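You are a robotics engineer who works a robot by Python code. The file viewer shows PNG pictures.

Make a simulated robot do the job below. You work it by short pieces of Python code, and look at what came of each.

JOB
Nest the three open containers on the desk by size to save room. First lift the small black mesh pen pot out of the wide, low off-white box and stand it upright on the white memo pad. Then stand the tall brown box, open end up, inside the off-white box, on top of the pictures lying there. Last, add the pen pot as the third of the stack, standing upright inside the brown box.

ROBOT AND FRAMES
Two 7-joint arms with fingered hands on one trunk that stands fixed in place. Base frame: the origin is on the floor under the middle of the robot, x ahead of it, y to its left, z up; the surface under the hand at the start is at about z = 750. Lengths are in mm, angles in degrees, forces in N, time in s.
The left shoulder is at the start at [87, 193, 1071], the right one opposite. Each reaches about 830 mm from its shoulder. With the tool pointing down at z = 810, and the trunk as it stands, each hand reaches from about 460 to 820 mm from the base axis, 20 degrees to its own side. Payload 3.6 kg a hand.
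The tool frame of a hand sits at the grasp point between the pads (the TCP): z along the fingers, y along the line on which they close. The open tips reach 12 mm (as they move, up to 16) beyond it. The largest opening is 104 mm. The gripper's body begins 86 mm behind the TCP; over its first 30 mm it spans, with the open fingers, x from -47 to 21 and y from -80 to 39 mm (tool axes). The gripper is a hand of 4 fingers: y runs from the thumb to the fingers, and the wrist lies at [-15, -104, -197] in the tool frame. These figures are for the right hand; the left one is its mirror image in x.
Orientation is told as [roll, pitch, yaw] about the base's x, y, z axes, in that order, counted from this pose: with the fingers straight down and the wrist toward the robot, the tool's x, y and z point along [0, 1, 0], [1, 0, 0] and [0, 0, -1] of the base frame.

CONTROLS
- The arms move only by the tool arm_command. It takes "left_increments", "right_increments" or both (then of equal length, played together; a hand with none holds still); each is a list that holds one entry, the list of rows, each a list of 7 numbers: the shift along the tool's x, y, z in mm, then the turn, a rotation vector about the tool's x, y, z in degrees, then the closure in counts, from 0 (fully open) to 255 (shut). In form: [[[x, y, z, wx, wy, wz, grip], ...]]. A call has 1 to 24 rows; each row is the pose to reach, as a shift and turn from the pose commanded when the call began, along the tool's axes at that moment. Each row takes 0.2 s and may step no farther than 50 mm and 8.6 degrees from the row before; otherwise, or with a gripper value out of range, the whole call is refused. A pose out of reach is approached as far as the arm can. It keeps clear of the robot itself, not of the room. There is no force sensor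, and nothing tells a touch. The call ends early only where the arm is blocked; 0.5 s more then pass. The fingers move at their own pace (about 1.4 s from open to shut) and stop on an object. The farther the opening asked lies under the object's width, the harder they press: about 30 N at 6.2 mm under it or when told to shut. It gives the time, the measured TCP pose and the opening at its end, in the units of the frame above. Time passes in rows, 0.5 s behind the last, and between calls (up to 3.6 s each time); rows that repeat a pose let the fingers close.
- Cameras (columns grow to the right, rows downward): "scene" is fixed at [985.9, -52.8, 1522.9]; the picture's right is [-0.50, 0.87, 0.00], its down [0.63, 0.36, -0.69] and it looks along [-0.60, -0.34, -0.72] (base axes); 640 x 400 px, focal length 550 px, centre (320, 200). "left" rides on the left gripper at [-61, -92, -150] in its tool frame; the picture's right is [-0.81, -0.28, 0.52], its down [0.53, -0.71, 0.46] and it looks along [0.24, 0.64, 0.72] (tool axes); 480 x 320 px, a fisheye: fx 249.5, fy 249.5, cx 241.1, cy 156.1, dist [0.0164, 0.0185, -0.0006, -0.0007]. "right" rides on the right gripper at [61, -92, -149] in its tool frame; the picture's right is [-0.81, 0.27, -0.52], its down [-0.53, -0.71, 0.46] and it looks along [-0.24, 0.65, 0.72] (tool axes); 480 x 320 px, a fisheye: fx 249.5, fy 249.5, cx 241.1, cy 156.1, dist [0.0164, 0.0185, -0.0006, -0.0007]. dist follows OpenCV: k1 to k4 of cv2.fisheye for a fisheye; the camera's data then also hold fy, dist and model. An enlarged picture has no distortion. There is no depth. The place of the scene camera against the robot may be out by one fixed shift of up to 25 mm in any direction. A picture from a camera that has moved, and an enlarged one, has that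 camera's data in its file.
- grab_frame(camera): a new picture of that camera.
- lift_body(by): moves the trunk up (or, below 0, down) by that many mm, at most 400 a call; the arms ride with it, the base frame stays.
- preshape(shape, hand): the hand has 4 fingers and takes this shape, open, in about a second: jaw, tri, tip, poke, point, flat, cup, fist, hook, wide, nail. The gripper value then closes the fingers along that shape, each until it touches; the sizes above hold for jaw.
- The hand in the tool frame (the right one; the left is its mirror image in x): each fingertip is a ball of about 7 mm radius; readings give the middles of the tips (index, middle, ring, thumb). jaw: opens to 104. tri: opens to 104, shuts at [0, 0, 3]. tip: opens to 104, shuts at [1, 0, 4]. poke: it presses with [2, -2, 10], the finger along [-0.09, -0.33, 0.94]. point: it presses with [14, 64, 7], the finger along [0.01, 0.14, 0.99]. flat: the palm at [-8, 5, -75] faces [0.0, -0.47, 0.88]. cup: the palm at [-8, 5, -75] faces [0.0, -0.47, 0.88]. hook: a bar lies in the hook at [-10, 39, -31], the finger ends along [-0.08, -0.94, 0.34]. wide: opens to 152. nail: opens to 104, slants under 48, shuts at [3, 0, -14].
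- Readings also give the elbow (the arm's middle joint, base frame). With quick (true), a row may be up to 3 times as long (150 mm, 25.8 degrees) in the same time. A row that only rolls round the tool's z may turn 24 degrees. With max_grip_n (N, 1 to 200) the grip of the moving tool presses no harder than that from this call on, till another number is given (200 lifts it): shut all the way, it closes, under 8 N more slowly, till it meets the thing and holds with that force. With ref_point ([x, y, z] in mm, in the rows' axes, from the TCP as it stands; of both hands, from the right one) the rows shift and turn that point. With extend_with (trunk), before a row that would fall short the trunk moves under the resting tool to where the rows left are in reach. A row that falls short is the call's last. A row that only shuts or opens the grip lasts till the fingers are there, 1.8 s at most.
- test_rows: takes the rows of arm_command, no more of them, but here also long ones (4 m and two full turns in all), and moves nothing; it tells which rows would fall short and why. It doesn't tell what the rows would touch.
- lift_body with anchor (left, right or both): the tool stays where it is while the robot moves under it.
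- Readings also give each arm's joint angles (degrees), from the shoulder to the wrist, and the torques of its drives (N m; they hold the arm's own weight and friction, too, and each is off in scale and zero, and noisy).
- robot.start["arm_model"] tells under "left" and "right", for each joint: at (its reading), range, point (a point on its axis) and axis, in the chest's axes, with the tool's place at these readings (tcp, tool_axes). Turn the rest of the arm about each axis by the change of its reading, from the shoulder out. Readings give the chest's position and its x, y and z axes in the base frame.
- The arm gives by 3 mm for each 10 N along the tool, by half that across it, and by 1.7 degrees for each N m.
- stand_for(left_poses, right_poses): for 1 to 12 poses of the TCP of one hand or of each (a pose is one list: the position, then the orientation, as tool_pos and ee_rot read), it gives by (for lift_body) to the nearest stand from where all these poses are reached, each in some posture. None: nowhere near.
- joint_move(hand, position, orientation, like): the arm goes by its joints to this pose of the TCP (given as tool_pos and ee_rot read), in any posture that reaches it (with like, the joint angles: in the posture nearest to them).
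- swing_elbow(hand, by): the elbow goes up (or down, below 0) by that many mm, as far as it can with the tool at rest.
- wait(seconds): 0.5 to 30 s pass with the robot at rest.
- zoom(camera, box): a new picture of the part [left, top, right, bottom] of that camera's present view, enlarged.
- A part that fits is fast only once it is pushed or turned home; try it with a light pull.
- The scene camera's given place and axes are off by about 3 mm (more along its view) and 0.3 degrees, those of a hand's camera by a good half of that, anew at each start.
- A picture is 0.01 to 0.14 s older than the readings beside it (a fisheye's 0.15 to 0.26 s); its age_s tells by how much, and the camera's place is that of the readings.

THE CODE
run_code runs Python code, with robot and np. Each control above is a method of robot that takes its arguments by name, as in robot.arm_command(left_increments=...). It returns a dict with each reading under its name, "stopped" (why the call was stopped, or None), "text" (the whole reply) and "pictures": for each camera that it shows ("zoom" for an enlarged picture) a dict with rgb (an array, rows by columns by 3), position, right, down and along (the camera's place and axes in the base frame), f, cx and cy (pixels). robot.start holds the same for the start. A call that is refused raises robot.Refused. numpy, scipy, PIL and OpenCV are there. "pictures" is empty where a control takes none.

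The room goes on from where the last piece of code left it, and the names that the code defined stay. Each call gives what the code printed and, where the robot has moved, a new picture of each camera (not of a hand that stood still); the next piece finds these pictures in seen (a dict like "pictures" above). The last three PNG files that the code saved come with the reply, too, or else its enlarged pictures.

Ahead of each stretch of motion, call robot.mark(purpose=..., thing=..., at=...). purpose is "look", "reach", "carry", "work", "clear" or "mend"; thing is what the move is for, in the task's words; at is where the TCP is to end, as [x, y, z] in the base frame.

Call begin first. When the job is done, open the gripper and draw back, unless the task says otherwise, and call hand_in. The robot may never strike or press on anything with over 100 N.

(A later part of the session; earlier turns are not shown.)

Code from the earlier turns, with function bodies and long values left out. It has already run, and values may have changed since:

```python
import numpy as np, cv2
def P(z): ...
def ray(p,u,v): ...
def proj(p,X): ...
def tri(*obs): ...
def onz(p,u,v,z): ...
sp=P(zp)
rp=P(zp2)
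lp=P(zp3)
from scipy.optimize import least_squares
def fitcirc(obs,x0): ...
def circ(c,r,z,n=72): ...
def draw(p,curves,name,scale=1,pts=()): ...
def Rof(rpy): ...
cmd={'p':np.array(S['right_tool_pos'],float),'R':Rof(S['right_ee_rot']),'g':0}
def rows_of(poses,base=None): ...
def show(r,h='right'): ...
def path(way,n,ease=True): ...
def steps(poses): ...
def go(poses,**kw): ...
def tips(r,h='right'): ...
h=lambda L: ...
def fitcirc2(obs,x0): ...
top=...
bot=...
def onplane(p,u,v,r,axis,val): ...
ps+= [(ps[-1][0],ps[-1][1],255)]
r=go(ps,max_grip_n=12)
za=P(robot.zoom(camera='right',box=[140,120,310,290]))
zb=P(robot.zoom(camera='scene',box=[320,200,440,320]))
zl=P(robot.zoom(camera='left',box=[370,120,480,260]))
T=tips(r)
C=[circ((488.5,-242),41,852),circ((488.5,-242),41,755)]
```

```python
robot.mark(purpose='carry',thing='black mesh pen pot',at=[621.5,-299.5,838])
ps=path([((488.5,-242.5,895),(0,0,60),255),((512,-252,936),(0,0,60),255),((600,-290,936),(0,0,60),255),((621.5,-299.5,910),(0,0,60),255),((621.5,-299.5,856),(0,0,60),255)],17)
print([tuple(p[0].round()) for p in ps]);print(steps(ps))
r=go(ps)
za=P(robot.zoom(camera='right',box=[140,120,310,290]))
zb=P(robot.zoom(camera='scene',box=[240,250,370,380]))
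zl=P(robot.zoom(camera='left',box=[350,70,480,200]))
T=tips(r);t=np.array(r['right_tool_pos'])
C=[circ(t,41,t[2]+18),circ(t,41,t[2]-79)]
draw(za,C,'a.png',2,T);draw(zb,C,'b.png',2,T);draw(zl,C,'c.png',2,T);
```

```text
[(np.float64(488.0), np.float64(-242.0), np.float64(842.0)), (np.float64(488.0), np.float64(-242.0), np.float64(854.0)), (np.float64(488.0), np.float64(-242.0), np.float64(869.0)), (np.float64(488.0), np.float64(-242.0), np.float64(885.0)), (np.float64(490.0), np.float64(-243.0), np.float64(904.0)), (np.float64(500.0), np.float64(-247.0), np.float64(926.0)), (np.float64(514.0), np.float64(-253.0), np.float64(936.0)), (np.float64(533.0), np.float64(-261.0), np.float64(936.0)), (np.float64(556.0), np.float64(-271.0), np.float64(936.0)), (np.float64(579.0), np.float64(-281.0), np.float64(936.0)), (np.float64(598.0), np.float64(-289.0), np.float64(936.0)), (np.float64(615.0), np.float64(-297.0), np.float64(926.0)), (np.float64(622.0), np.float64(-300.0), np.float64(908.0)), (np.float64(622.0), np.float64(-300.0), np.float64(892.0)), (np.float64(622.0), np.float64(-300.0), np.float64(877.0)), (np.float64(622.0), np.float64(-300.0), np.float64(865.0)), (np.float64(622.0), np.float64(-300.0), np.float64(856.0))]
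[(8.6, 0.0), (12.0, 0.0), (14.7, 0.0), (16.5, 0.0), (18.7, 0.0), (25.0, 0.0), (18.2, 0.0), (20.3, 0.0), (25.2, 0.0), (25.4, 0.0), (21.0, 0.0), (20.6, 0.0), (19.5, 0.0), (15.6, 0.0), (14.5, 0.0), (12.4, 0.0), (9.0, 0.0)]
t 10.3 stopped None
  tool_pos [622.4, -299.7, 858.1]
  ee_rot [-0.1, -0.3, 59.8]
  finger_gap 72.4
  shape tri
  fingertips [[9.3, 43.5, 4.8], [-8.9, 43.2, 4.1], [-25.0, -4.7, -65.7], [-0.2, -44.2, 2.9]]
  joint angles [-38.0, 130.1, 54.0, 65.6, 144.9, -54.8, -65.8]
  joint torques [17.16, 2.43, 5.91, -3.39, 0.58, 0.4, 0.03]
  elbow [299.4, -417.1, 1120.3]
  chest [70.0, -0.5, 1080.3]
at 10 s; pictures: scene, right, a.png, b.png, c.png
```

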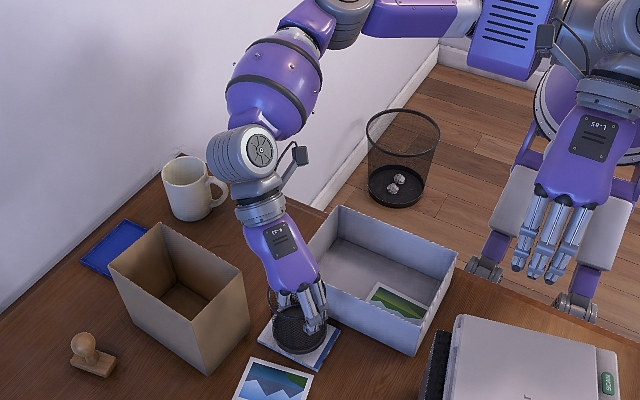

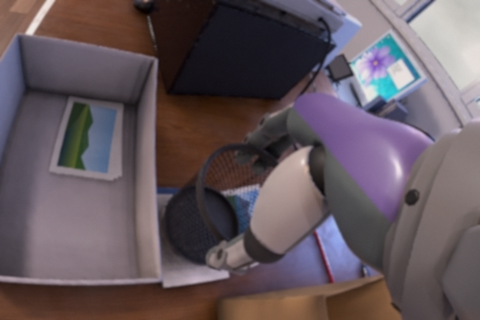

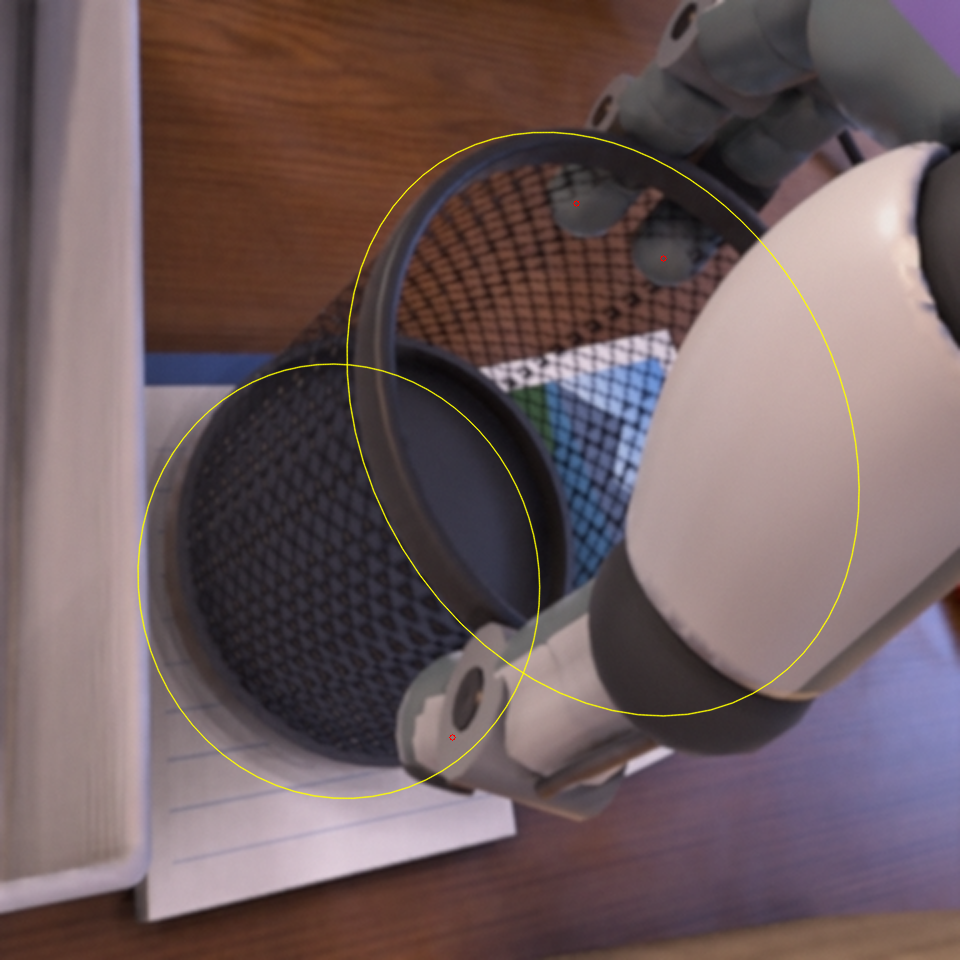

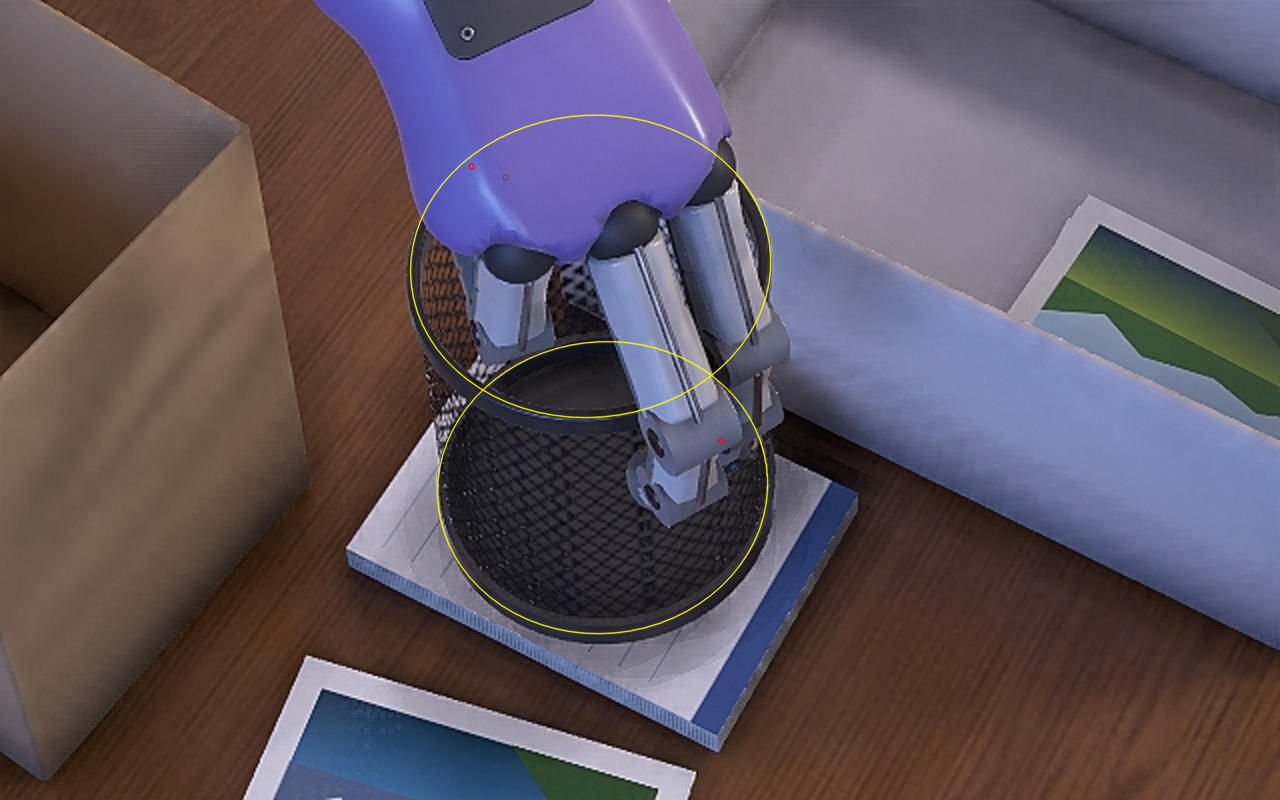

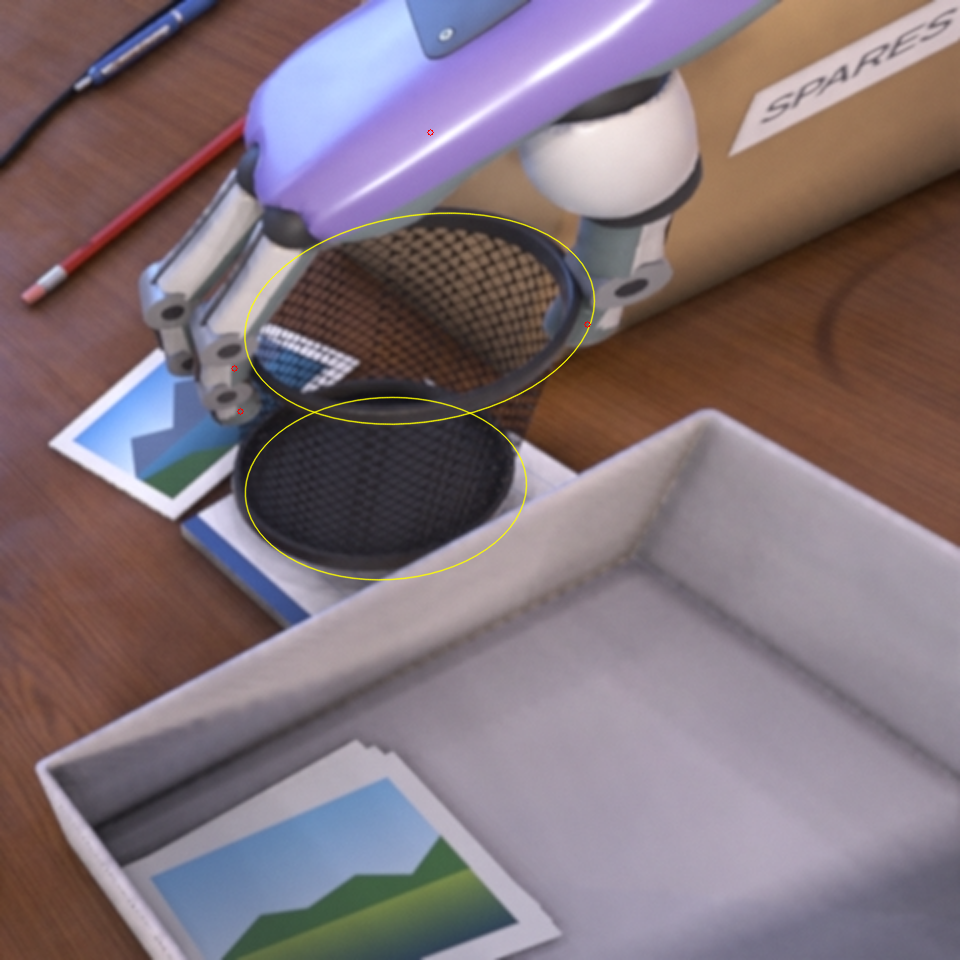

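```python
robot.mark(purpose='carry',thing='black mesh pen pot',at=[618.5,-301.5,837])
ps=path([((618.7,-301.3,844),(0,0,60),255),((618.5,-301.5,836),(0,0,60),255)],5)
r=go(ps)
za=P(robot.zoom(camera='right',box=[140,120,310,290]))
zb=P(robot.zoom(camera='scene',box=[250,280,360,380]))
zl=P(robot.zoom(camera='left',box=[370,90,460,180]))
```

```text
t 11.6 stopped None
  tool_pos [619.4, -301.5, 838.7]
  ee_rot [-0.1, -0.3, 59.8]
  finger_gap 72.4
  shape tri
  fingertips [[9.3, 43.5, 4.8], [-8.9, 43.2, 4.1], [-25.0, -4.7, -65.7], [-0.2, -44.2, 2.9]]
  joint angles [-39.9, 129.3, 54.2, 66.2, 144.9, -53.1, -67.2]
  joint torques [14.69, 2.97, 4.55, -2.86, 0.19, 0.38, 0.09]
  elbow [299.6, -421.4, 1109.2]
  chest [69.6, -0.3, 1080.3]
at 12 s; pictures: scene, right, 032_zoom.png, 033_zoom.png, 034_zoom.png
```

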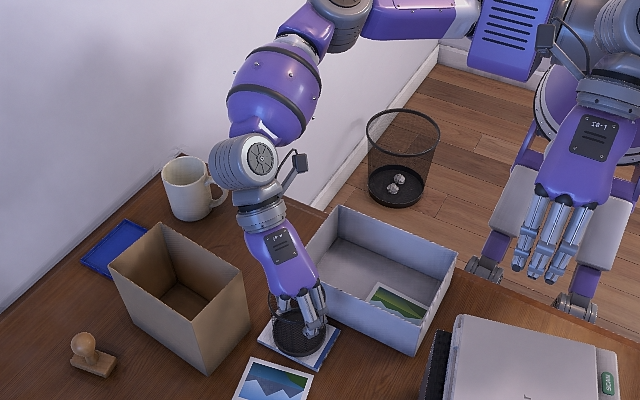

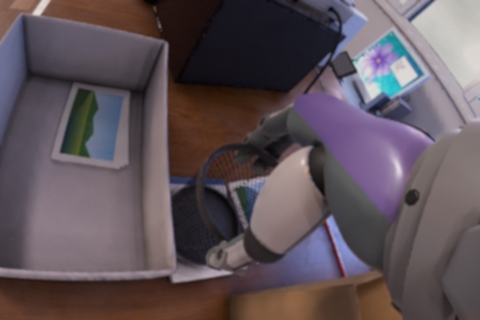

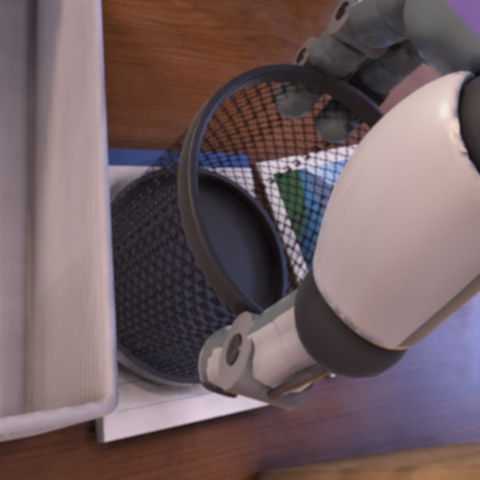

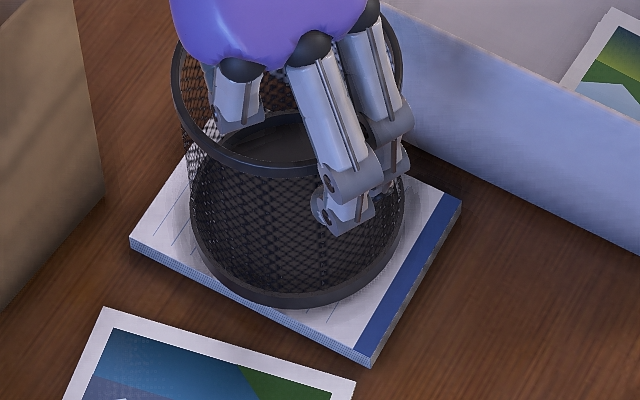

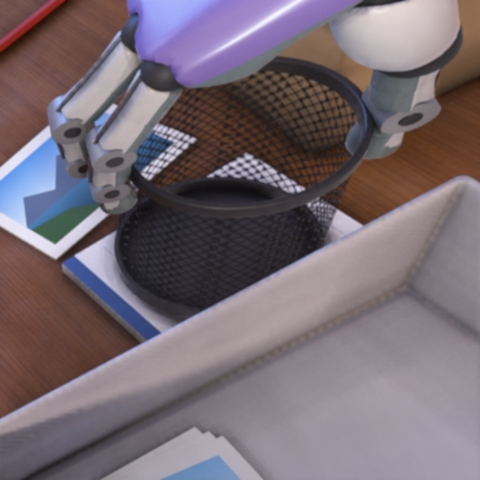

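```python
print(fitcirc([(zb,[(192,235),(215,277),(255,301),(300,308),(345,297),(385,268)]),(zl,[(116,262),(135,293),(175,317)]),(za,[(120,365),(150,381),(190,386)])],[621,-300,760,41]))
print('pad scene',[onz(zb,*q,759) for q in [(130,237),(371,359),(462,200)]])
print('pad left',[onz(zl,*q,759) for q in [(62,264),(247,153)]],'pad right',onz(za,104,442,759))
C=[circ((621.5,-299.5),41,759),[(585.8,-353.7,759),(582.3,-248.2,759),(657.3,-246.6,759),(660.6,-351.5,759),(585.8,-353.7,759)]]
draw(za,C,'a.png',2);draw(zb,C,'b.png',2);draw(zl,C,'c.png',2);
```

```text
(array([ 621.2, -300.3,  761.8,   40.4]), array([ 0.8,  0.4, -0.4, -0.2,  0. ,  1.3, -0.6, -1.1,  0.6, -0. , -0.4,
       -0.3]))
pad scene [array([ 660.9, -351.6,  759. ]), array([ 657.9, -245.6,  759. ]), array([ 582.6, -248.1,  759. ])]
pad left [array([ 658. , -247.3,  759. ]), array([ 661.1, -351.9,  759. ])] pad right [ 588.6 -352.6  759. ]
at 12 s; pictures: a.png, b.png, c.png
```

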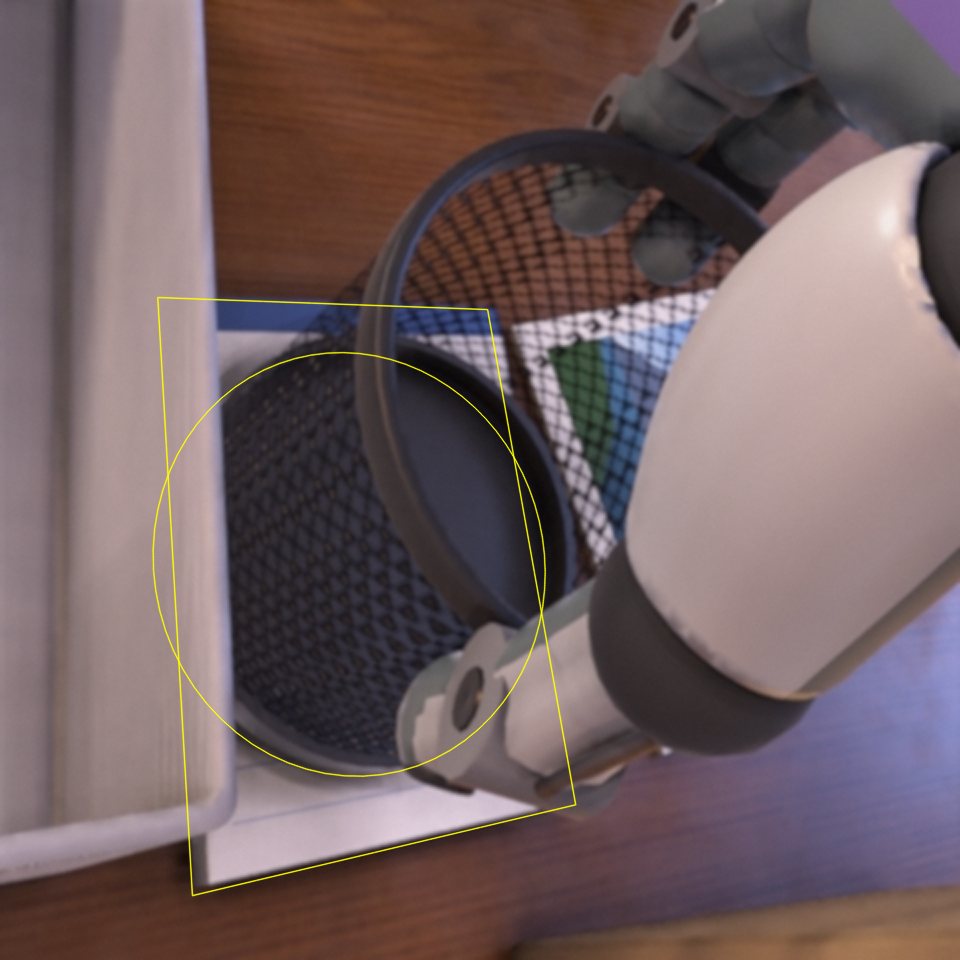

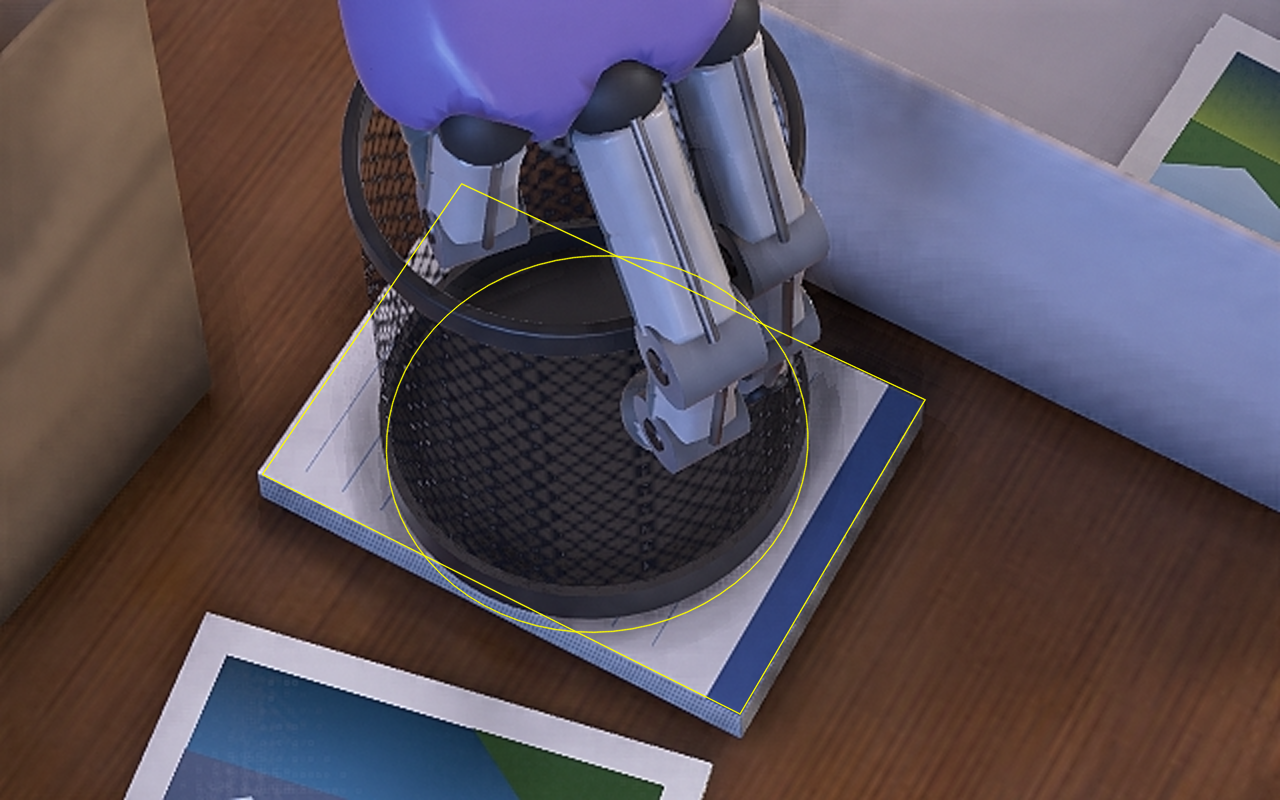

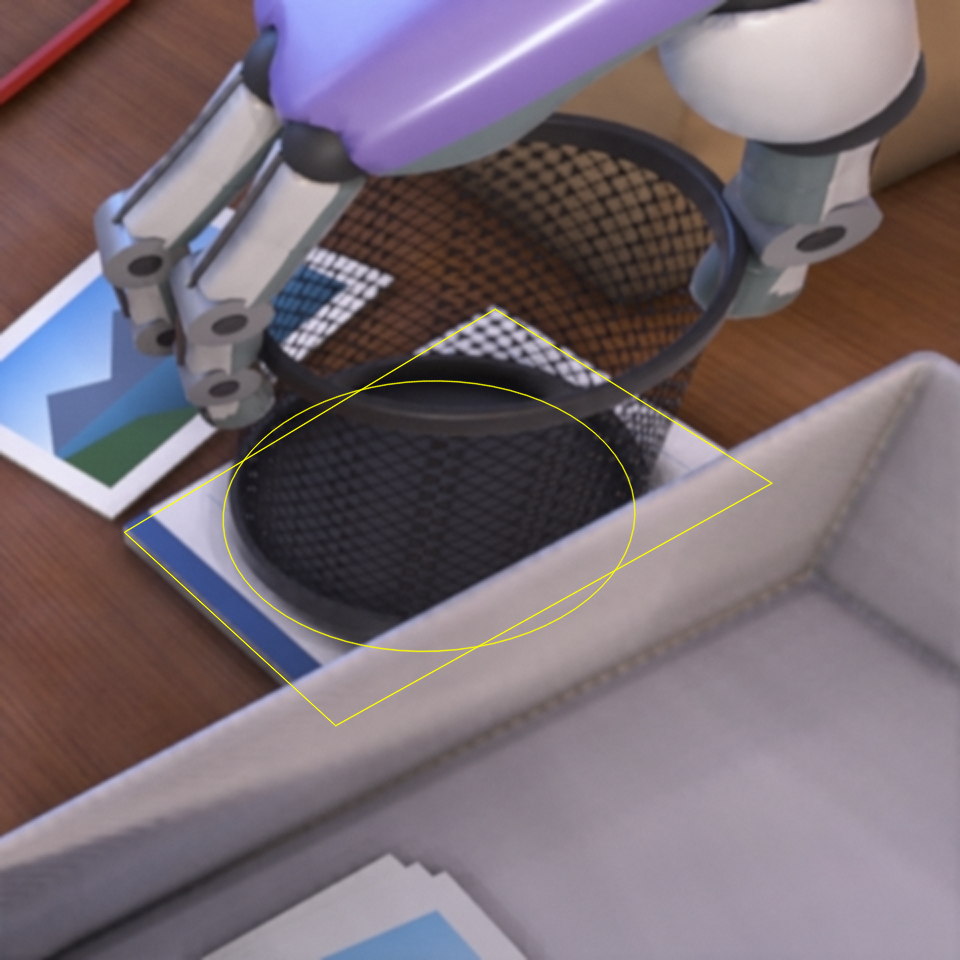

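```python
robot.mark(purpose='clear',thing='black mesh pen pot',at=[622,-308,915])
p0=np.array([618.5,-301.5,834.0])
ps=[(p0,(0,0,60),255),(p0,(0,0,60),0)]
save=dict(cmd);cmd.update(p=p0,g=0)
ps+=path([((618.5,-301.5,880),(0,0,60),0),((622,-308,918),(0,0,54),0)],6)
cmd.update(save)
print(steps(ps))
r=go(ps)
zb=P(robot.zoom(camera='scene',box=[250,280,360,380]))
```

```text
[(2.0, 0.0), (0.0, 0.0), (9.1, 0.0), (15.2, 0.0), (18.1, 0.0), (18.0, 1.1), (15.2, 2.8), (9.1, 2.0)]
t 18.4 stopped None
  tool_pos [622.4, -308.3, 918.6]
  ee_rot [-0.1, -0.2, 53.9]
  finger_gap 97.5
  shape tri
  fingertips [[8.5, 57.3, 3.1], [-9.3, 59.1, 3.4], [-25.6, -6.8, -54.9], [-0.3, -58.1, 2.4]]
  joint angles [-29.2, 128.6, 52.4, 67.9, 141.5, -57.1, -55.6]
  joint torques [15.4, 3.8, 5.39, -3.14, 0.42, 0.44, -0.03]
  elbow [285.1, -420.7, 1145.7]
  chest [69.8, -0.4, 1080.3]
at 18 s; pictures: scene, right, 037_zoom.png
```

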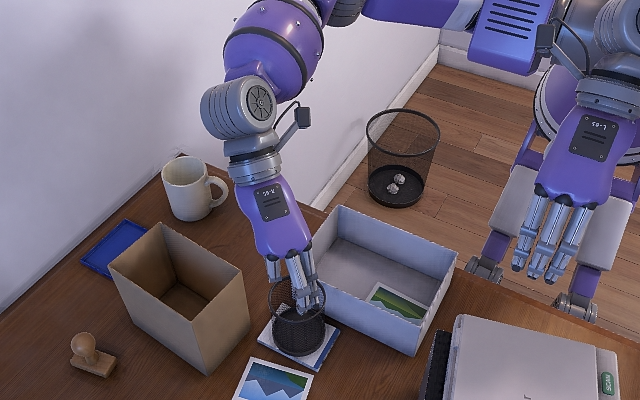

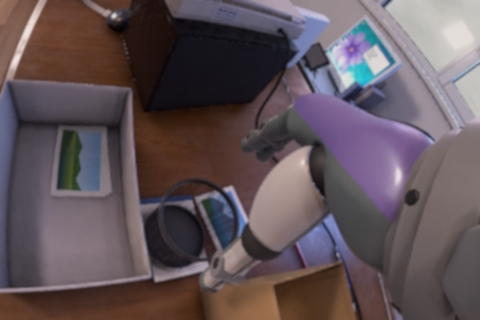

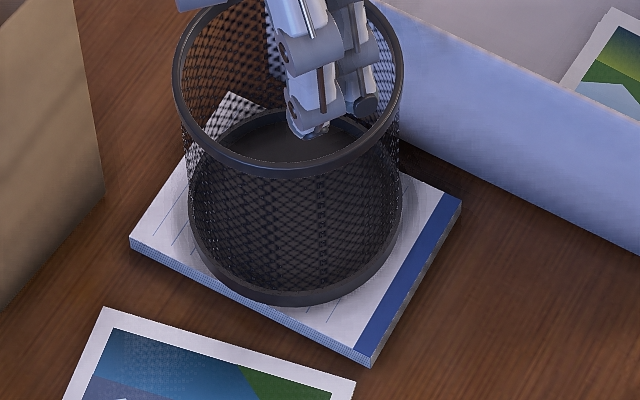

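```python
w1=P(robot.zoom(camera='right',box=[0,70,170,300]))
w2=P(robot.zoom(camera='left',box=[340,110,480,290]))
w3=P(robot.zoom(camera='scene',box=[280,195,470,365]))
Wt=[(410,-348,835),(409,-133,835),(563,-133,835),(565,-348,835),(410,-348,835)]
for p,n in ((w1,'a.png'),(w2,'b.png'),(w3,'c.png')): draw(p,[Wt],n,2)
```

```text
at 21 s; pictures: a.png, b.png, c.png
```

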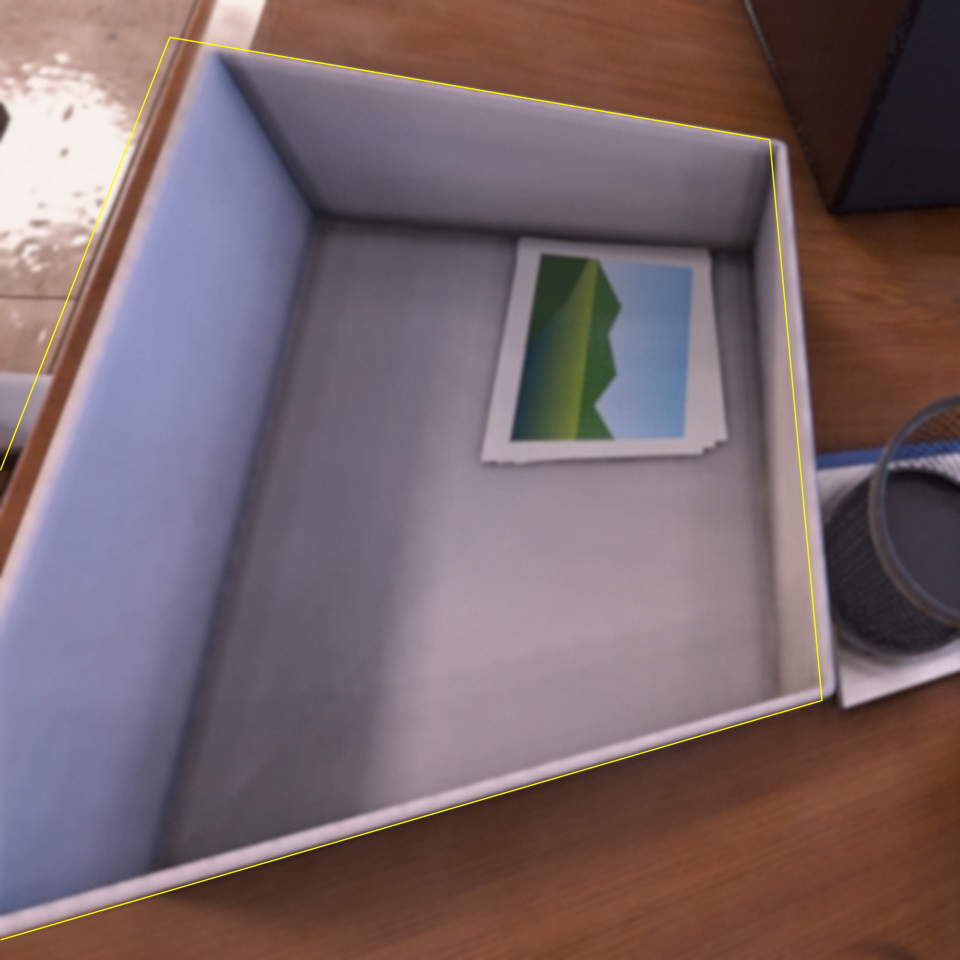

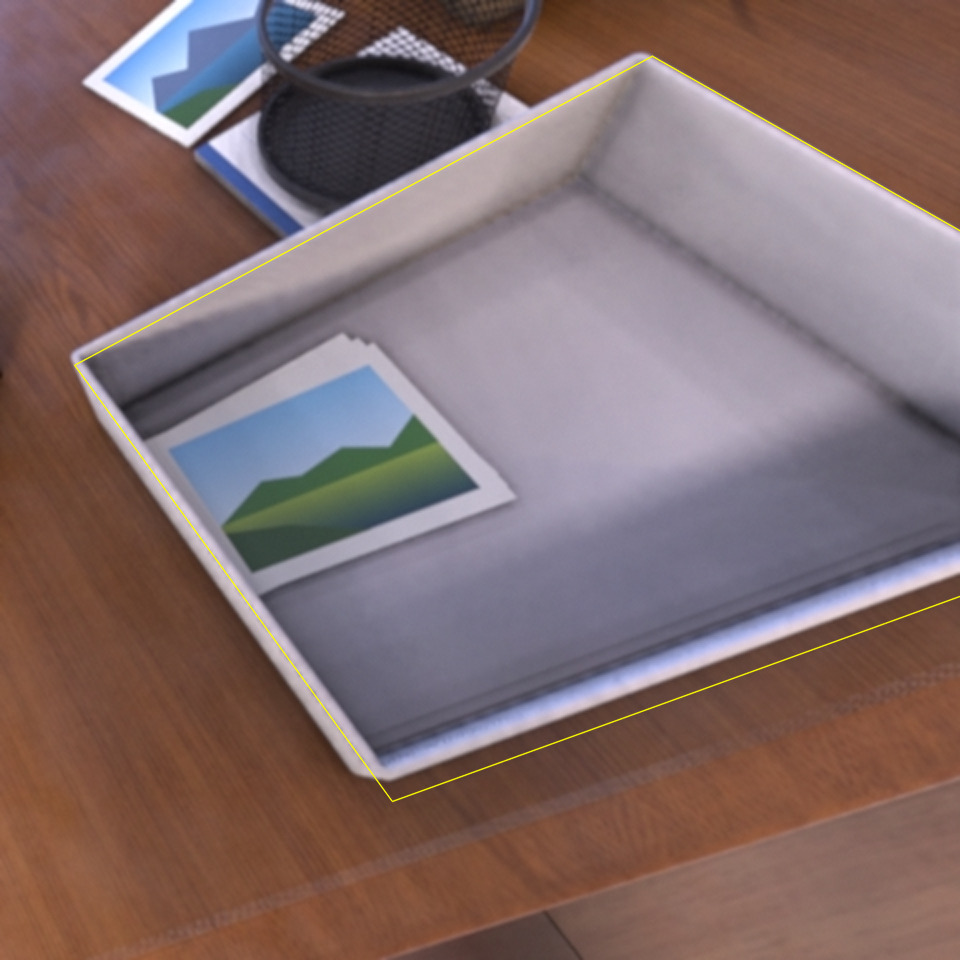

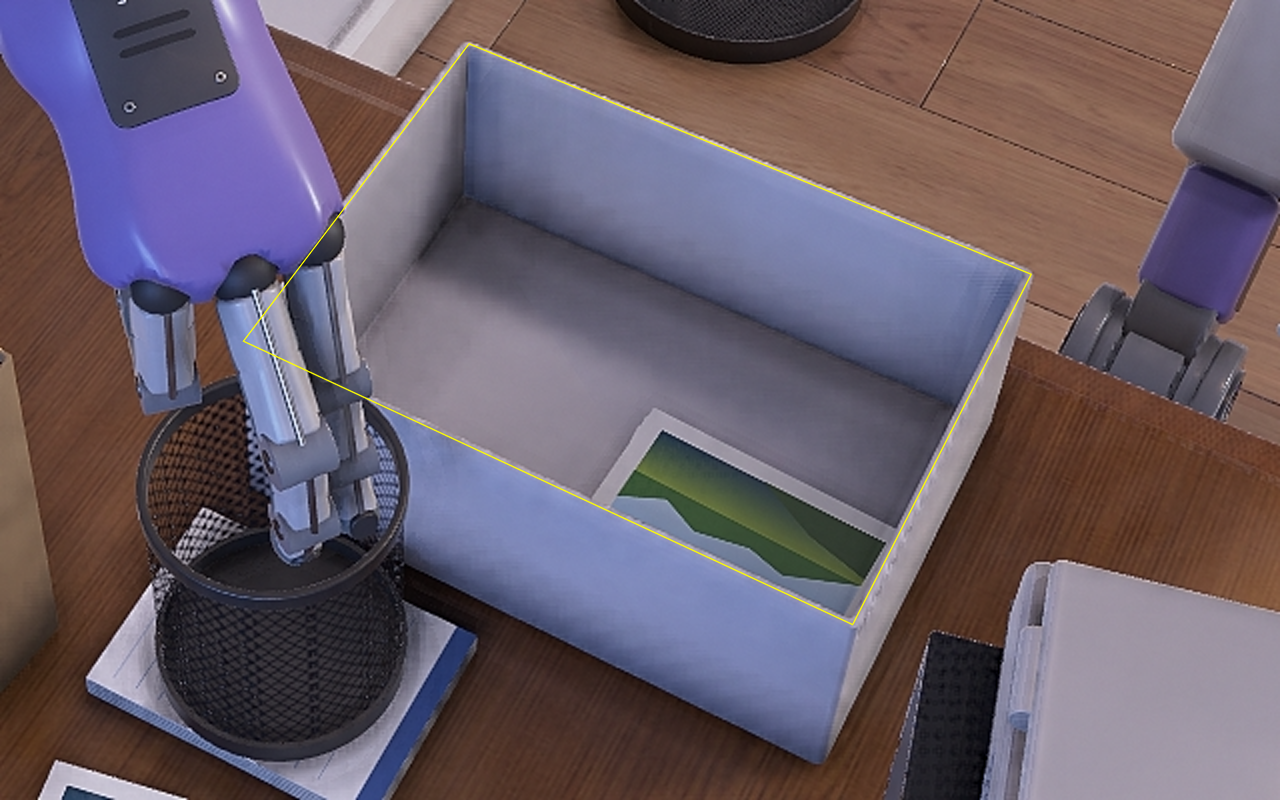

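```python
H=lambda p,u,v:(p,u/2,v/2)
print('B',tri(H(w1,210,47),H(w2,385,779),H(w3,1031,272)))
print('C',tri(H(w1,787,141),H(w2,71,356),H(w3,853,625)))
print('D',tri(H(w1,835,696),H(w2,643,51)))
print('pic near -y',tri(H(w1,482,461),H(w2,516,496),H(w3,654,408)))
print('pic far -y',tri(H(w1,726,440),H(w2,343,333)))
print('pic',[onz(w1,u/2,v/2,755) for u,v in [(519,238),(709,249),(726,440),(701,454),(482,461)]])
print('in floor',[onz(w1,u/2,v/2,753) for u,v in [(314,213),(752,250)]],onz(w2,583/2,178/2,753),onz(w3,467/2,197/2,753))
bb=P(robot.zoom(camera='scene',box=[95,210,265,380]))
Bt=np.array([(632.4,-535.5,901),(644.6,-376.5,901),(742.8,-384.4,901),(731.1,-544,901),(632.4,-535.5,901)])
Bb=Bt-[0,0,151]
br=P(robot.zoom(camera='right',box=[190,230,380,320]))
bl=P(robot.zoom(camera='left',box=[390,0,480,115]))
for p,n in ((bb,'a.png'),(br,'b.png'),(bl,'c.png')): draw(p,[Bt,Bb],n,2)
```

```text
B (array([ 414.2, -134.1,  837.3]), [3.3, 0.9, 3.3])
C (array([ 566.9, -133.5,  837.5]), [2.9, 1.3, 2.2])
D (array([ 568.6, -348.3,  834.1]), [0.6, 0.6])
pic near -y (array([ 471.9, -238.3,  758.4]), [2.0, 0.1, 1.9])
pic far -y (array([ 550.9, -237.1,  754.8]), [0.6, 0.6])
pic [array([ 477. , -139.4,  755. ]), array([ 547.4, -137.4,  755. ]), array([ 551.5, -236.9,  755. ]), array([ 542. , -242.5,  755. ]), array([ 473. , -238.6,  755. ])]
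in floor [array([ 417.5, -133.8,  753. ]), array([ 566.6, -134.6,  753. ])] [ 563.6 -346.3  753. ] [ 413.5 -344.3  753. ]
at 23 s; pictures: a.png, b.png, c.png
```

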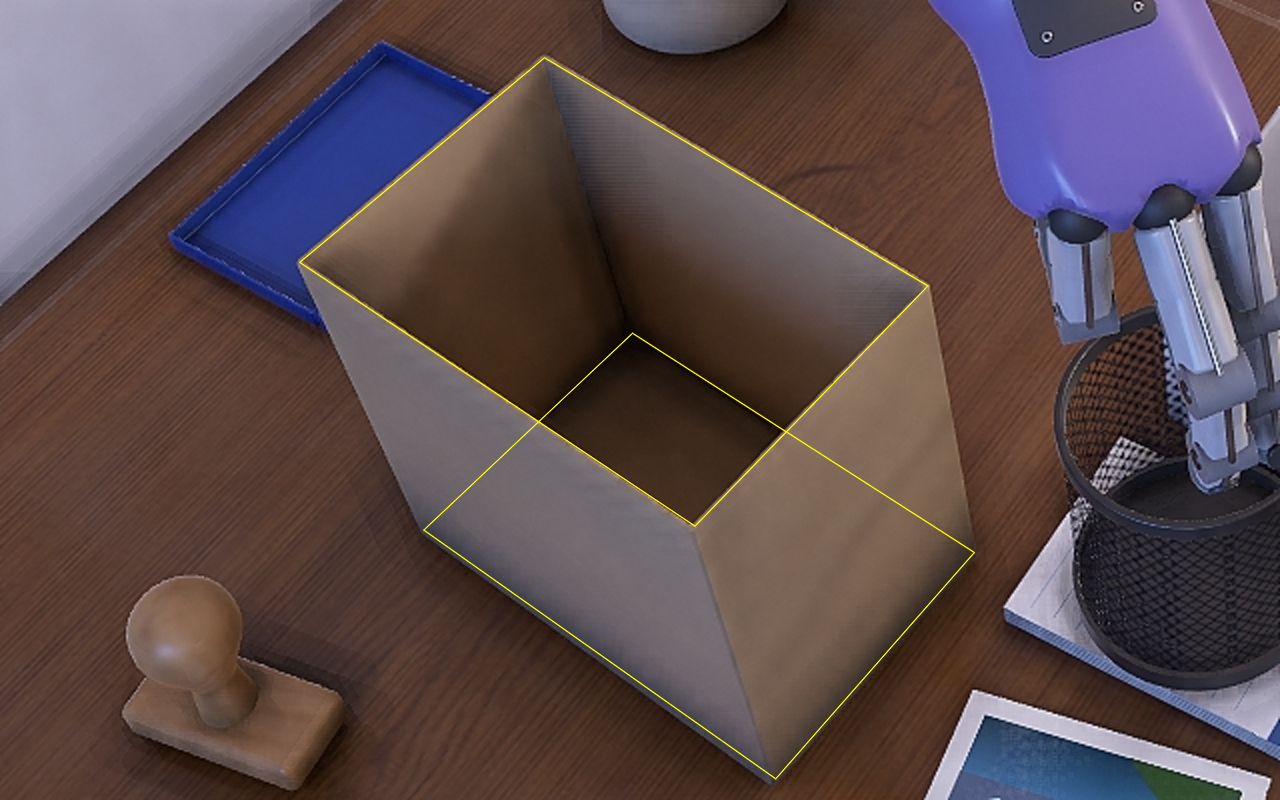

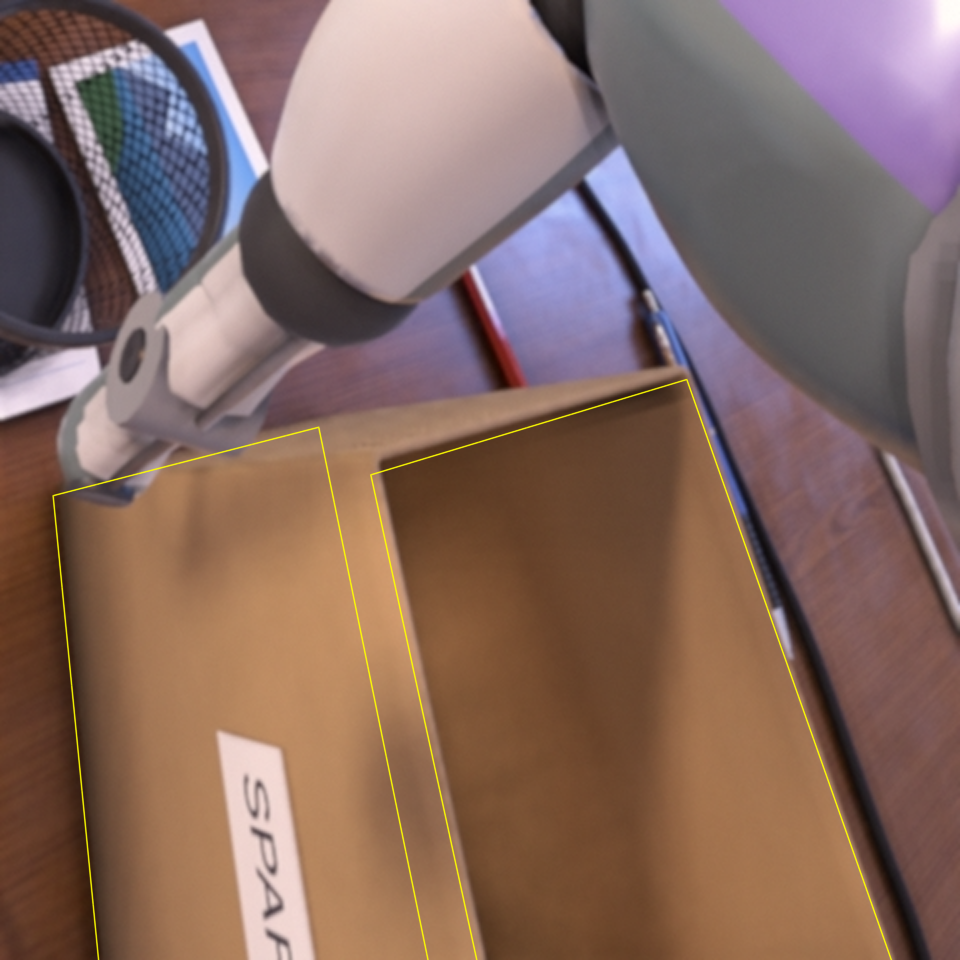

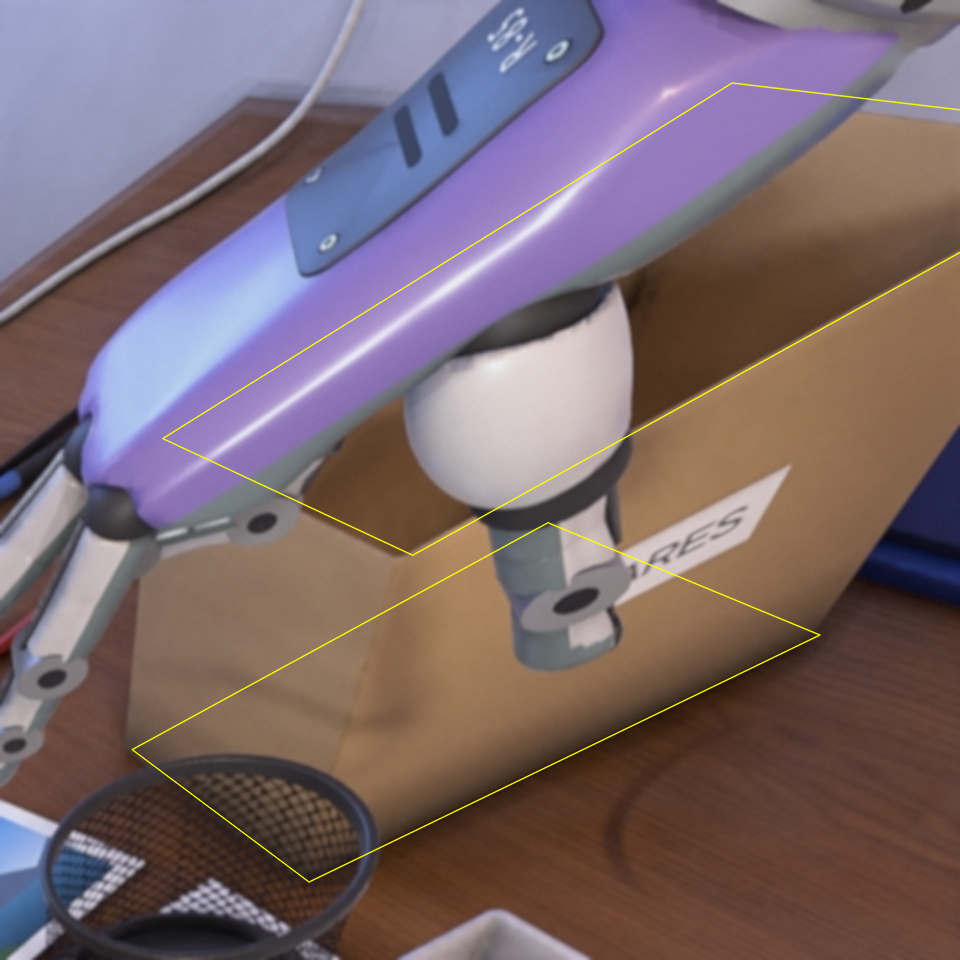

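```python
robot.mark(purpose='reach',thing='tall brown box',at=[688,-456,880])
r=robot.preshape(shape='wide',hand='right');show(r)
ps=path([((652,-380,944),(0,0,26),10),((686,-450,936),(0,0,-2.5),28),((688,-456,912),(0,0,-4.4),35),((688,-456,879),(0,0,-4.4),35)],16)
print(np.array([[*p[0],p[1][2],p[2]] for p in ps]).round());print(steps(ps))
print(robot.test_rows(right_increments=[rows_of(ps)])['text'])
r=go(ps)
za=P(robot.zoom(camera='right',box=[120,90,350,320]))
zb=P(robot.zoom(camera='scene',box=[90,170,270,350]))
T=tips(r);print(T)
draw(za,[Bt],'a.png',2,T);draw(zb,[Bt],'b.png',2,T);
```

```text
t 23.6 stopped None
  tool_pos [622.4, -308.4, 918.3]
  ee_rot [0.0, -0.2, 54.1]
  finger_gap 148.5
  shape wide
  fingertips [[6.1, 82.1, -12.3], [-11.1, 80.6, -10.9], [-28.9, 74.2, -11.1], [0.0, -83.0, -13.7]]
  joint angles [-29.2, 128.6, 52.5, 67.9, 141.5, -57.1, -55.7]
  joint torques [15.81, 4.24, 5.73, -3.15, 0.52, 0.46, 0.09]
  elbow [285.1, -420.7, 1145.7]
  chest [69.8, -0.4, 1080.3]
[[ 624. -313.  921.   52.    0.]
 [ 627. -321.  925.   49.    1.]
 [ 631. -331.  931.   45.    2.]
 [ 636. -343.  936.   41.    4.]
 [ 641. -356.  940.   36.    6.]
 [ 647. -370.  943.   30.    8.]
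 [ 654. -384.  944.   24.   11.]
 [ 662. -400.  944.   18.   14.]
 [ 670. -417.  943.   11.   17.]
 [ 678. -432.  941.    5.   21.]
 [ 683. -444.  938.   -0.   25.]
 [ 686. -451.  934.   -3.   29.]
 [ 688. -456.  915.   -4.   35.]
 [ 688. -456.  899.   -4.   35.]
 [ 688. -456.  887.   -4.   35.]
 [ 688. -456.  879.   -4.   35.]]
[(6.6, 2.1), (9.5, 3.0), (11.9, 3.8), (13.6, 4.5), (14.7, 5.0), (15.4, 5.4), (15.9, 5.8), (17.9, 6.6), (18.6, 6.9), (16.9, 6.2), (13.3, 4.7), (9.2, 2.7), (20.1, 1.4), (15.3, 0.0), (12.1, 0.0), (8.4, 0.0)]
every row is in reach
right fingertips at the last pose, as now bent (base frame): [[771.0, -456.0, 893.0], [768.0, -473.0, 891.0], [760.0, -490.0, 892.0], [606.0, -450.0, 894.0]]
t 27.3 stopped None
  tool_pos [685.5, -458.0, 880.8]
  ee_rot [-0.1, 0.1, -4.3]
  finger_gap 130.7
  shape wide
  fingertips [[5.4, 71.6, -6.4], [-11.5, 72.9, -3.2], [-27.3, 74.0, -8.5], [0.4, -73.4, -6.7]]
  joint angles [-31.1, 134.1, 35.0, 52.4, 129.9, -37.0, -4.8]
  joint torques [16.58, 4.25, 3.89, -4.33, 0.0, 0.76, 0.07]
  elbow [304.5, -407.3, 1142.2]
  chest [69.8, -0.4, 1080.3]
[[ 757.31519108 -457.97337477  887.06559023]
 [ 757.33845448 -474.92840449  883.89282706]
 [ 757.26066013 -490.75785505  889.2184672 ]
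 [ 612.34925045 -452.08691229  887.62738856]]
at 27 s; pictures: scene, right, a.png, b.png
```

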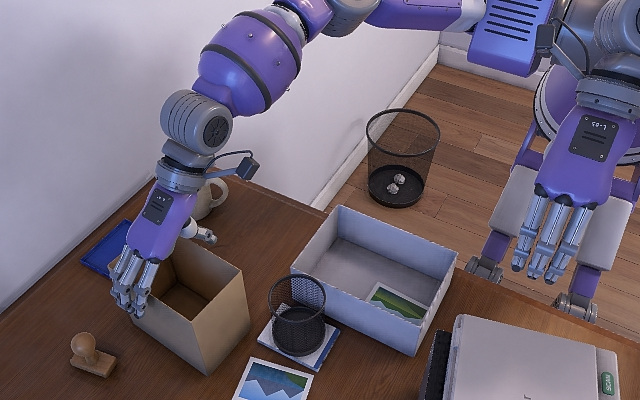

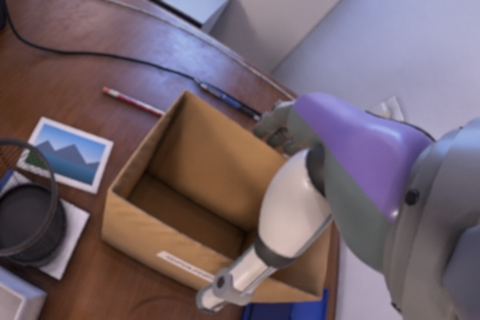

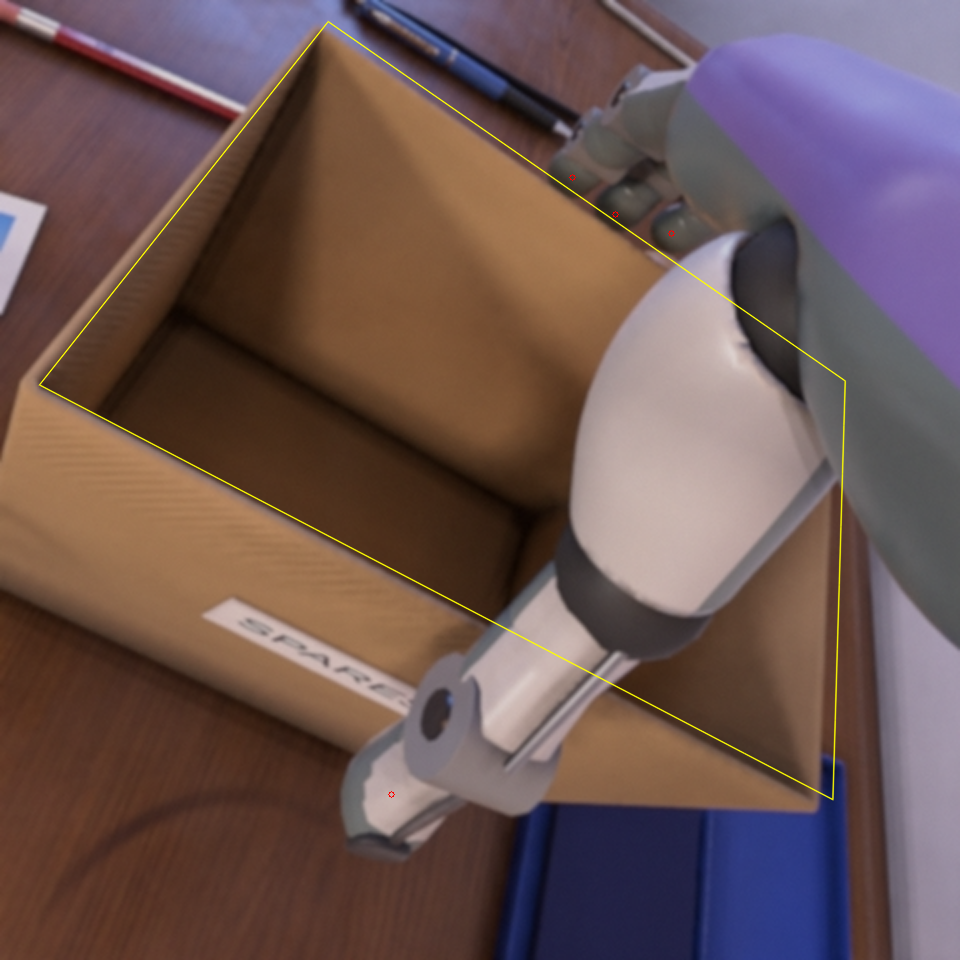

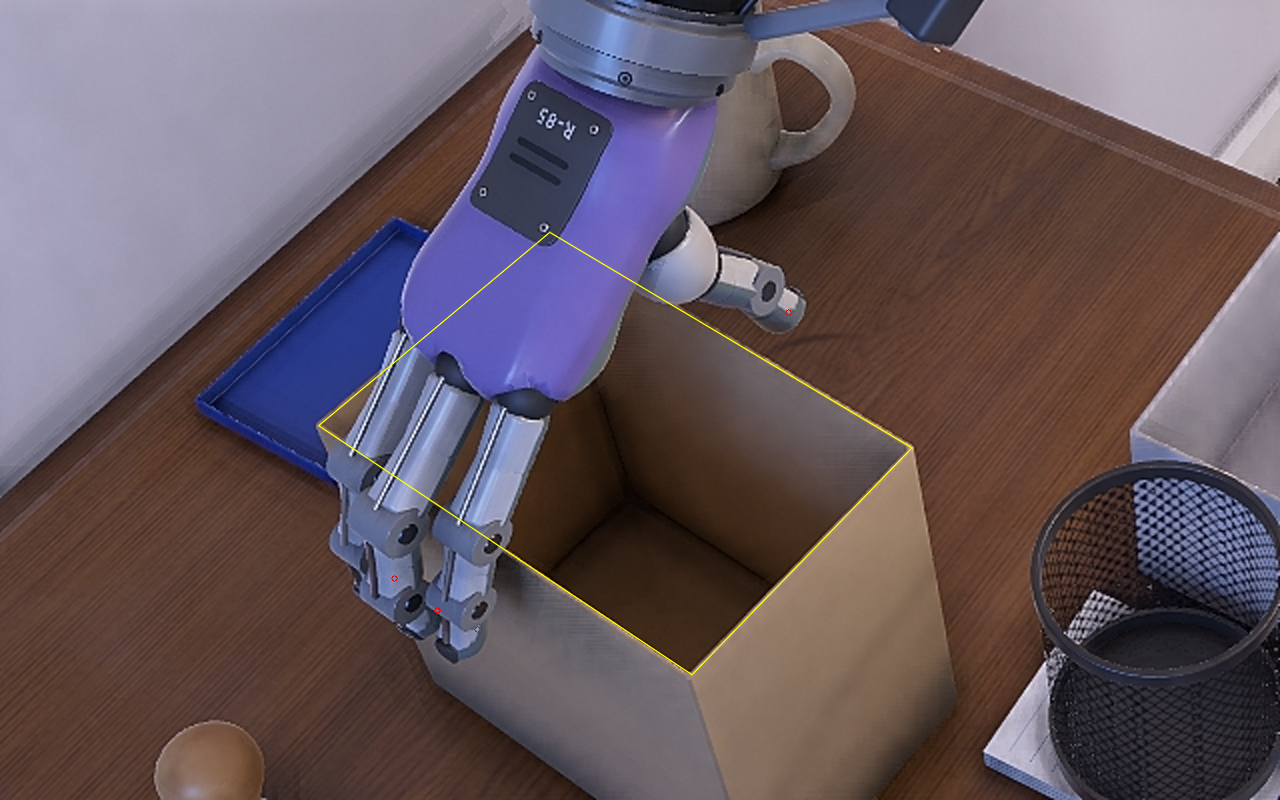

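```python
p1=np.array([689.5,-453.5,877.5])
ps=[(p1,(0,0,-4.4),50),(p1,(0,0,-4.4),255)]
r=go(ps,max_grip_n=15)
za=P(robot.zoom(camera='right',box=[90,80,350,320]))
zb=P(robot.zoom(camera='scene',box=[90,200,270,380]))
T=tips(r);print(T)
draw(za,[Bt,Bb],'a.png',2,T);draw(zb,[Bt,Bb],'b.png',2,T);
```

```text
t 28.9 stopped None
  tool_pos [687.5, -454.3, 880.8]
  ee_rot [-0.1, 0.0, -4.3]
  finger_gap 106.0
  shape wide
  fingertips [[6.1, 60.7, 1.6], [-10.4, 51.0, 4.3], [-27.0, 50.7, 0.3], [0.3, -66.1, -1.8]]
  joint angles [-31.6, 134.6, 35.2, 51.9, 130.1, -36.9, -4.6]
  joint torques [15.58, 4.41, 3.08, -4.36, -0.05, 0.5, 0.08]
  elbow [306.5, -401.6, 1143.9]
  chest [69.8, -0.3, 1080.3]
[[ 748.48629776 -452.77117333  879.18935593]
 [ 737.57610153 -468.50210845  876.51815796]
 [ 736.03282447 -485.02590117  880.54712432]
 [ 621.60879181 -449.04161832  882.59947366]]
at 29 s; pictures: scene, right, a.png, b.png
```

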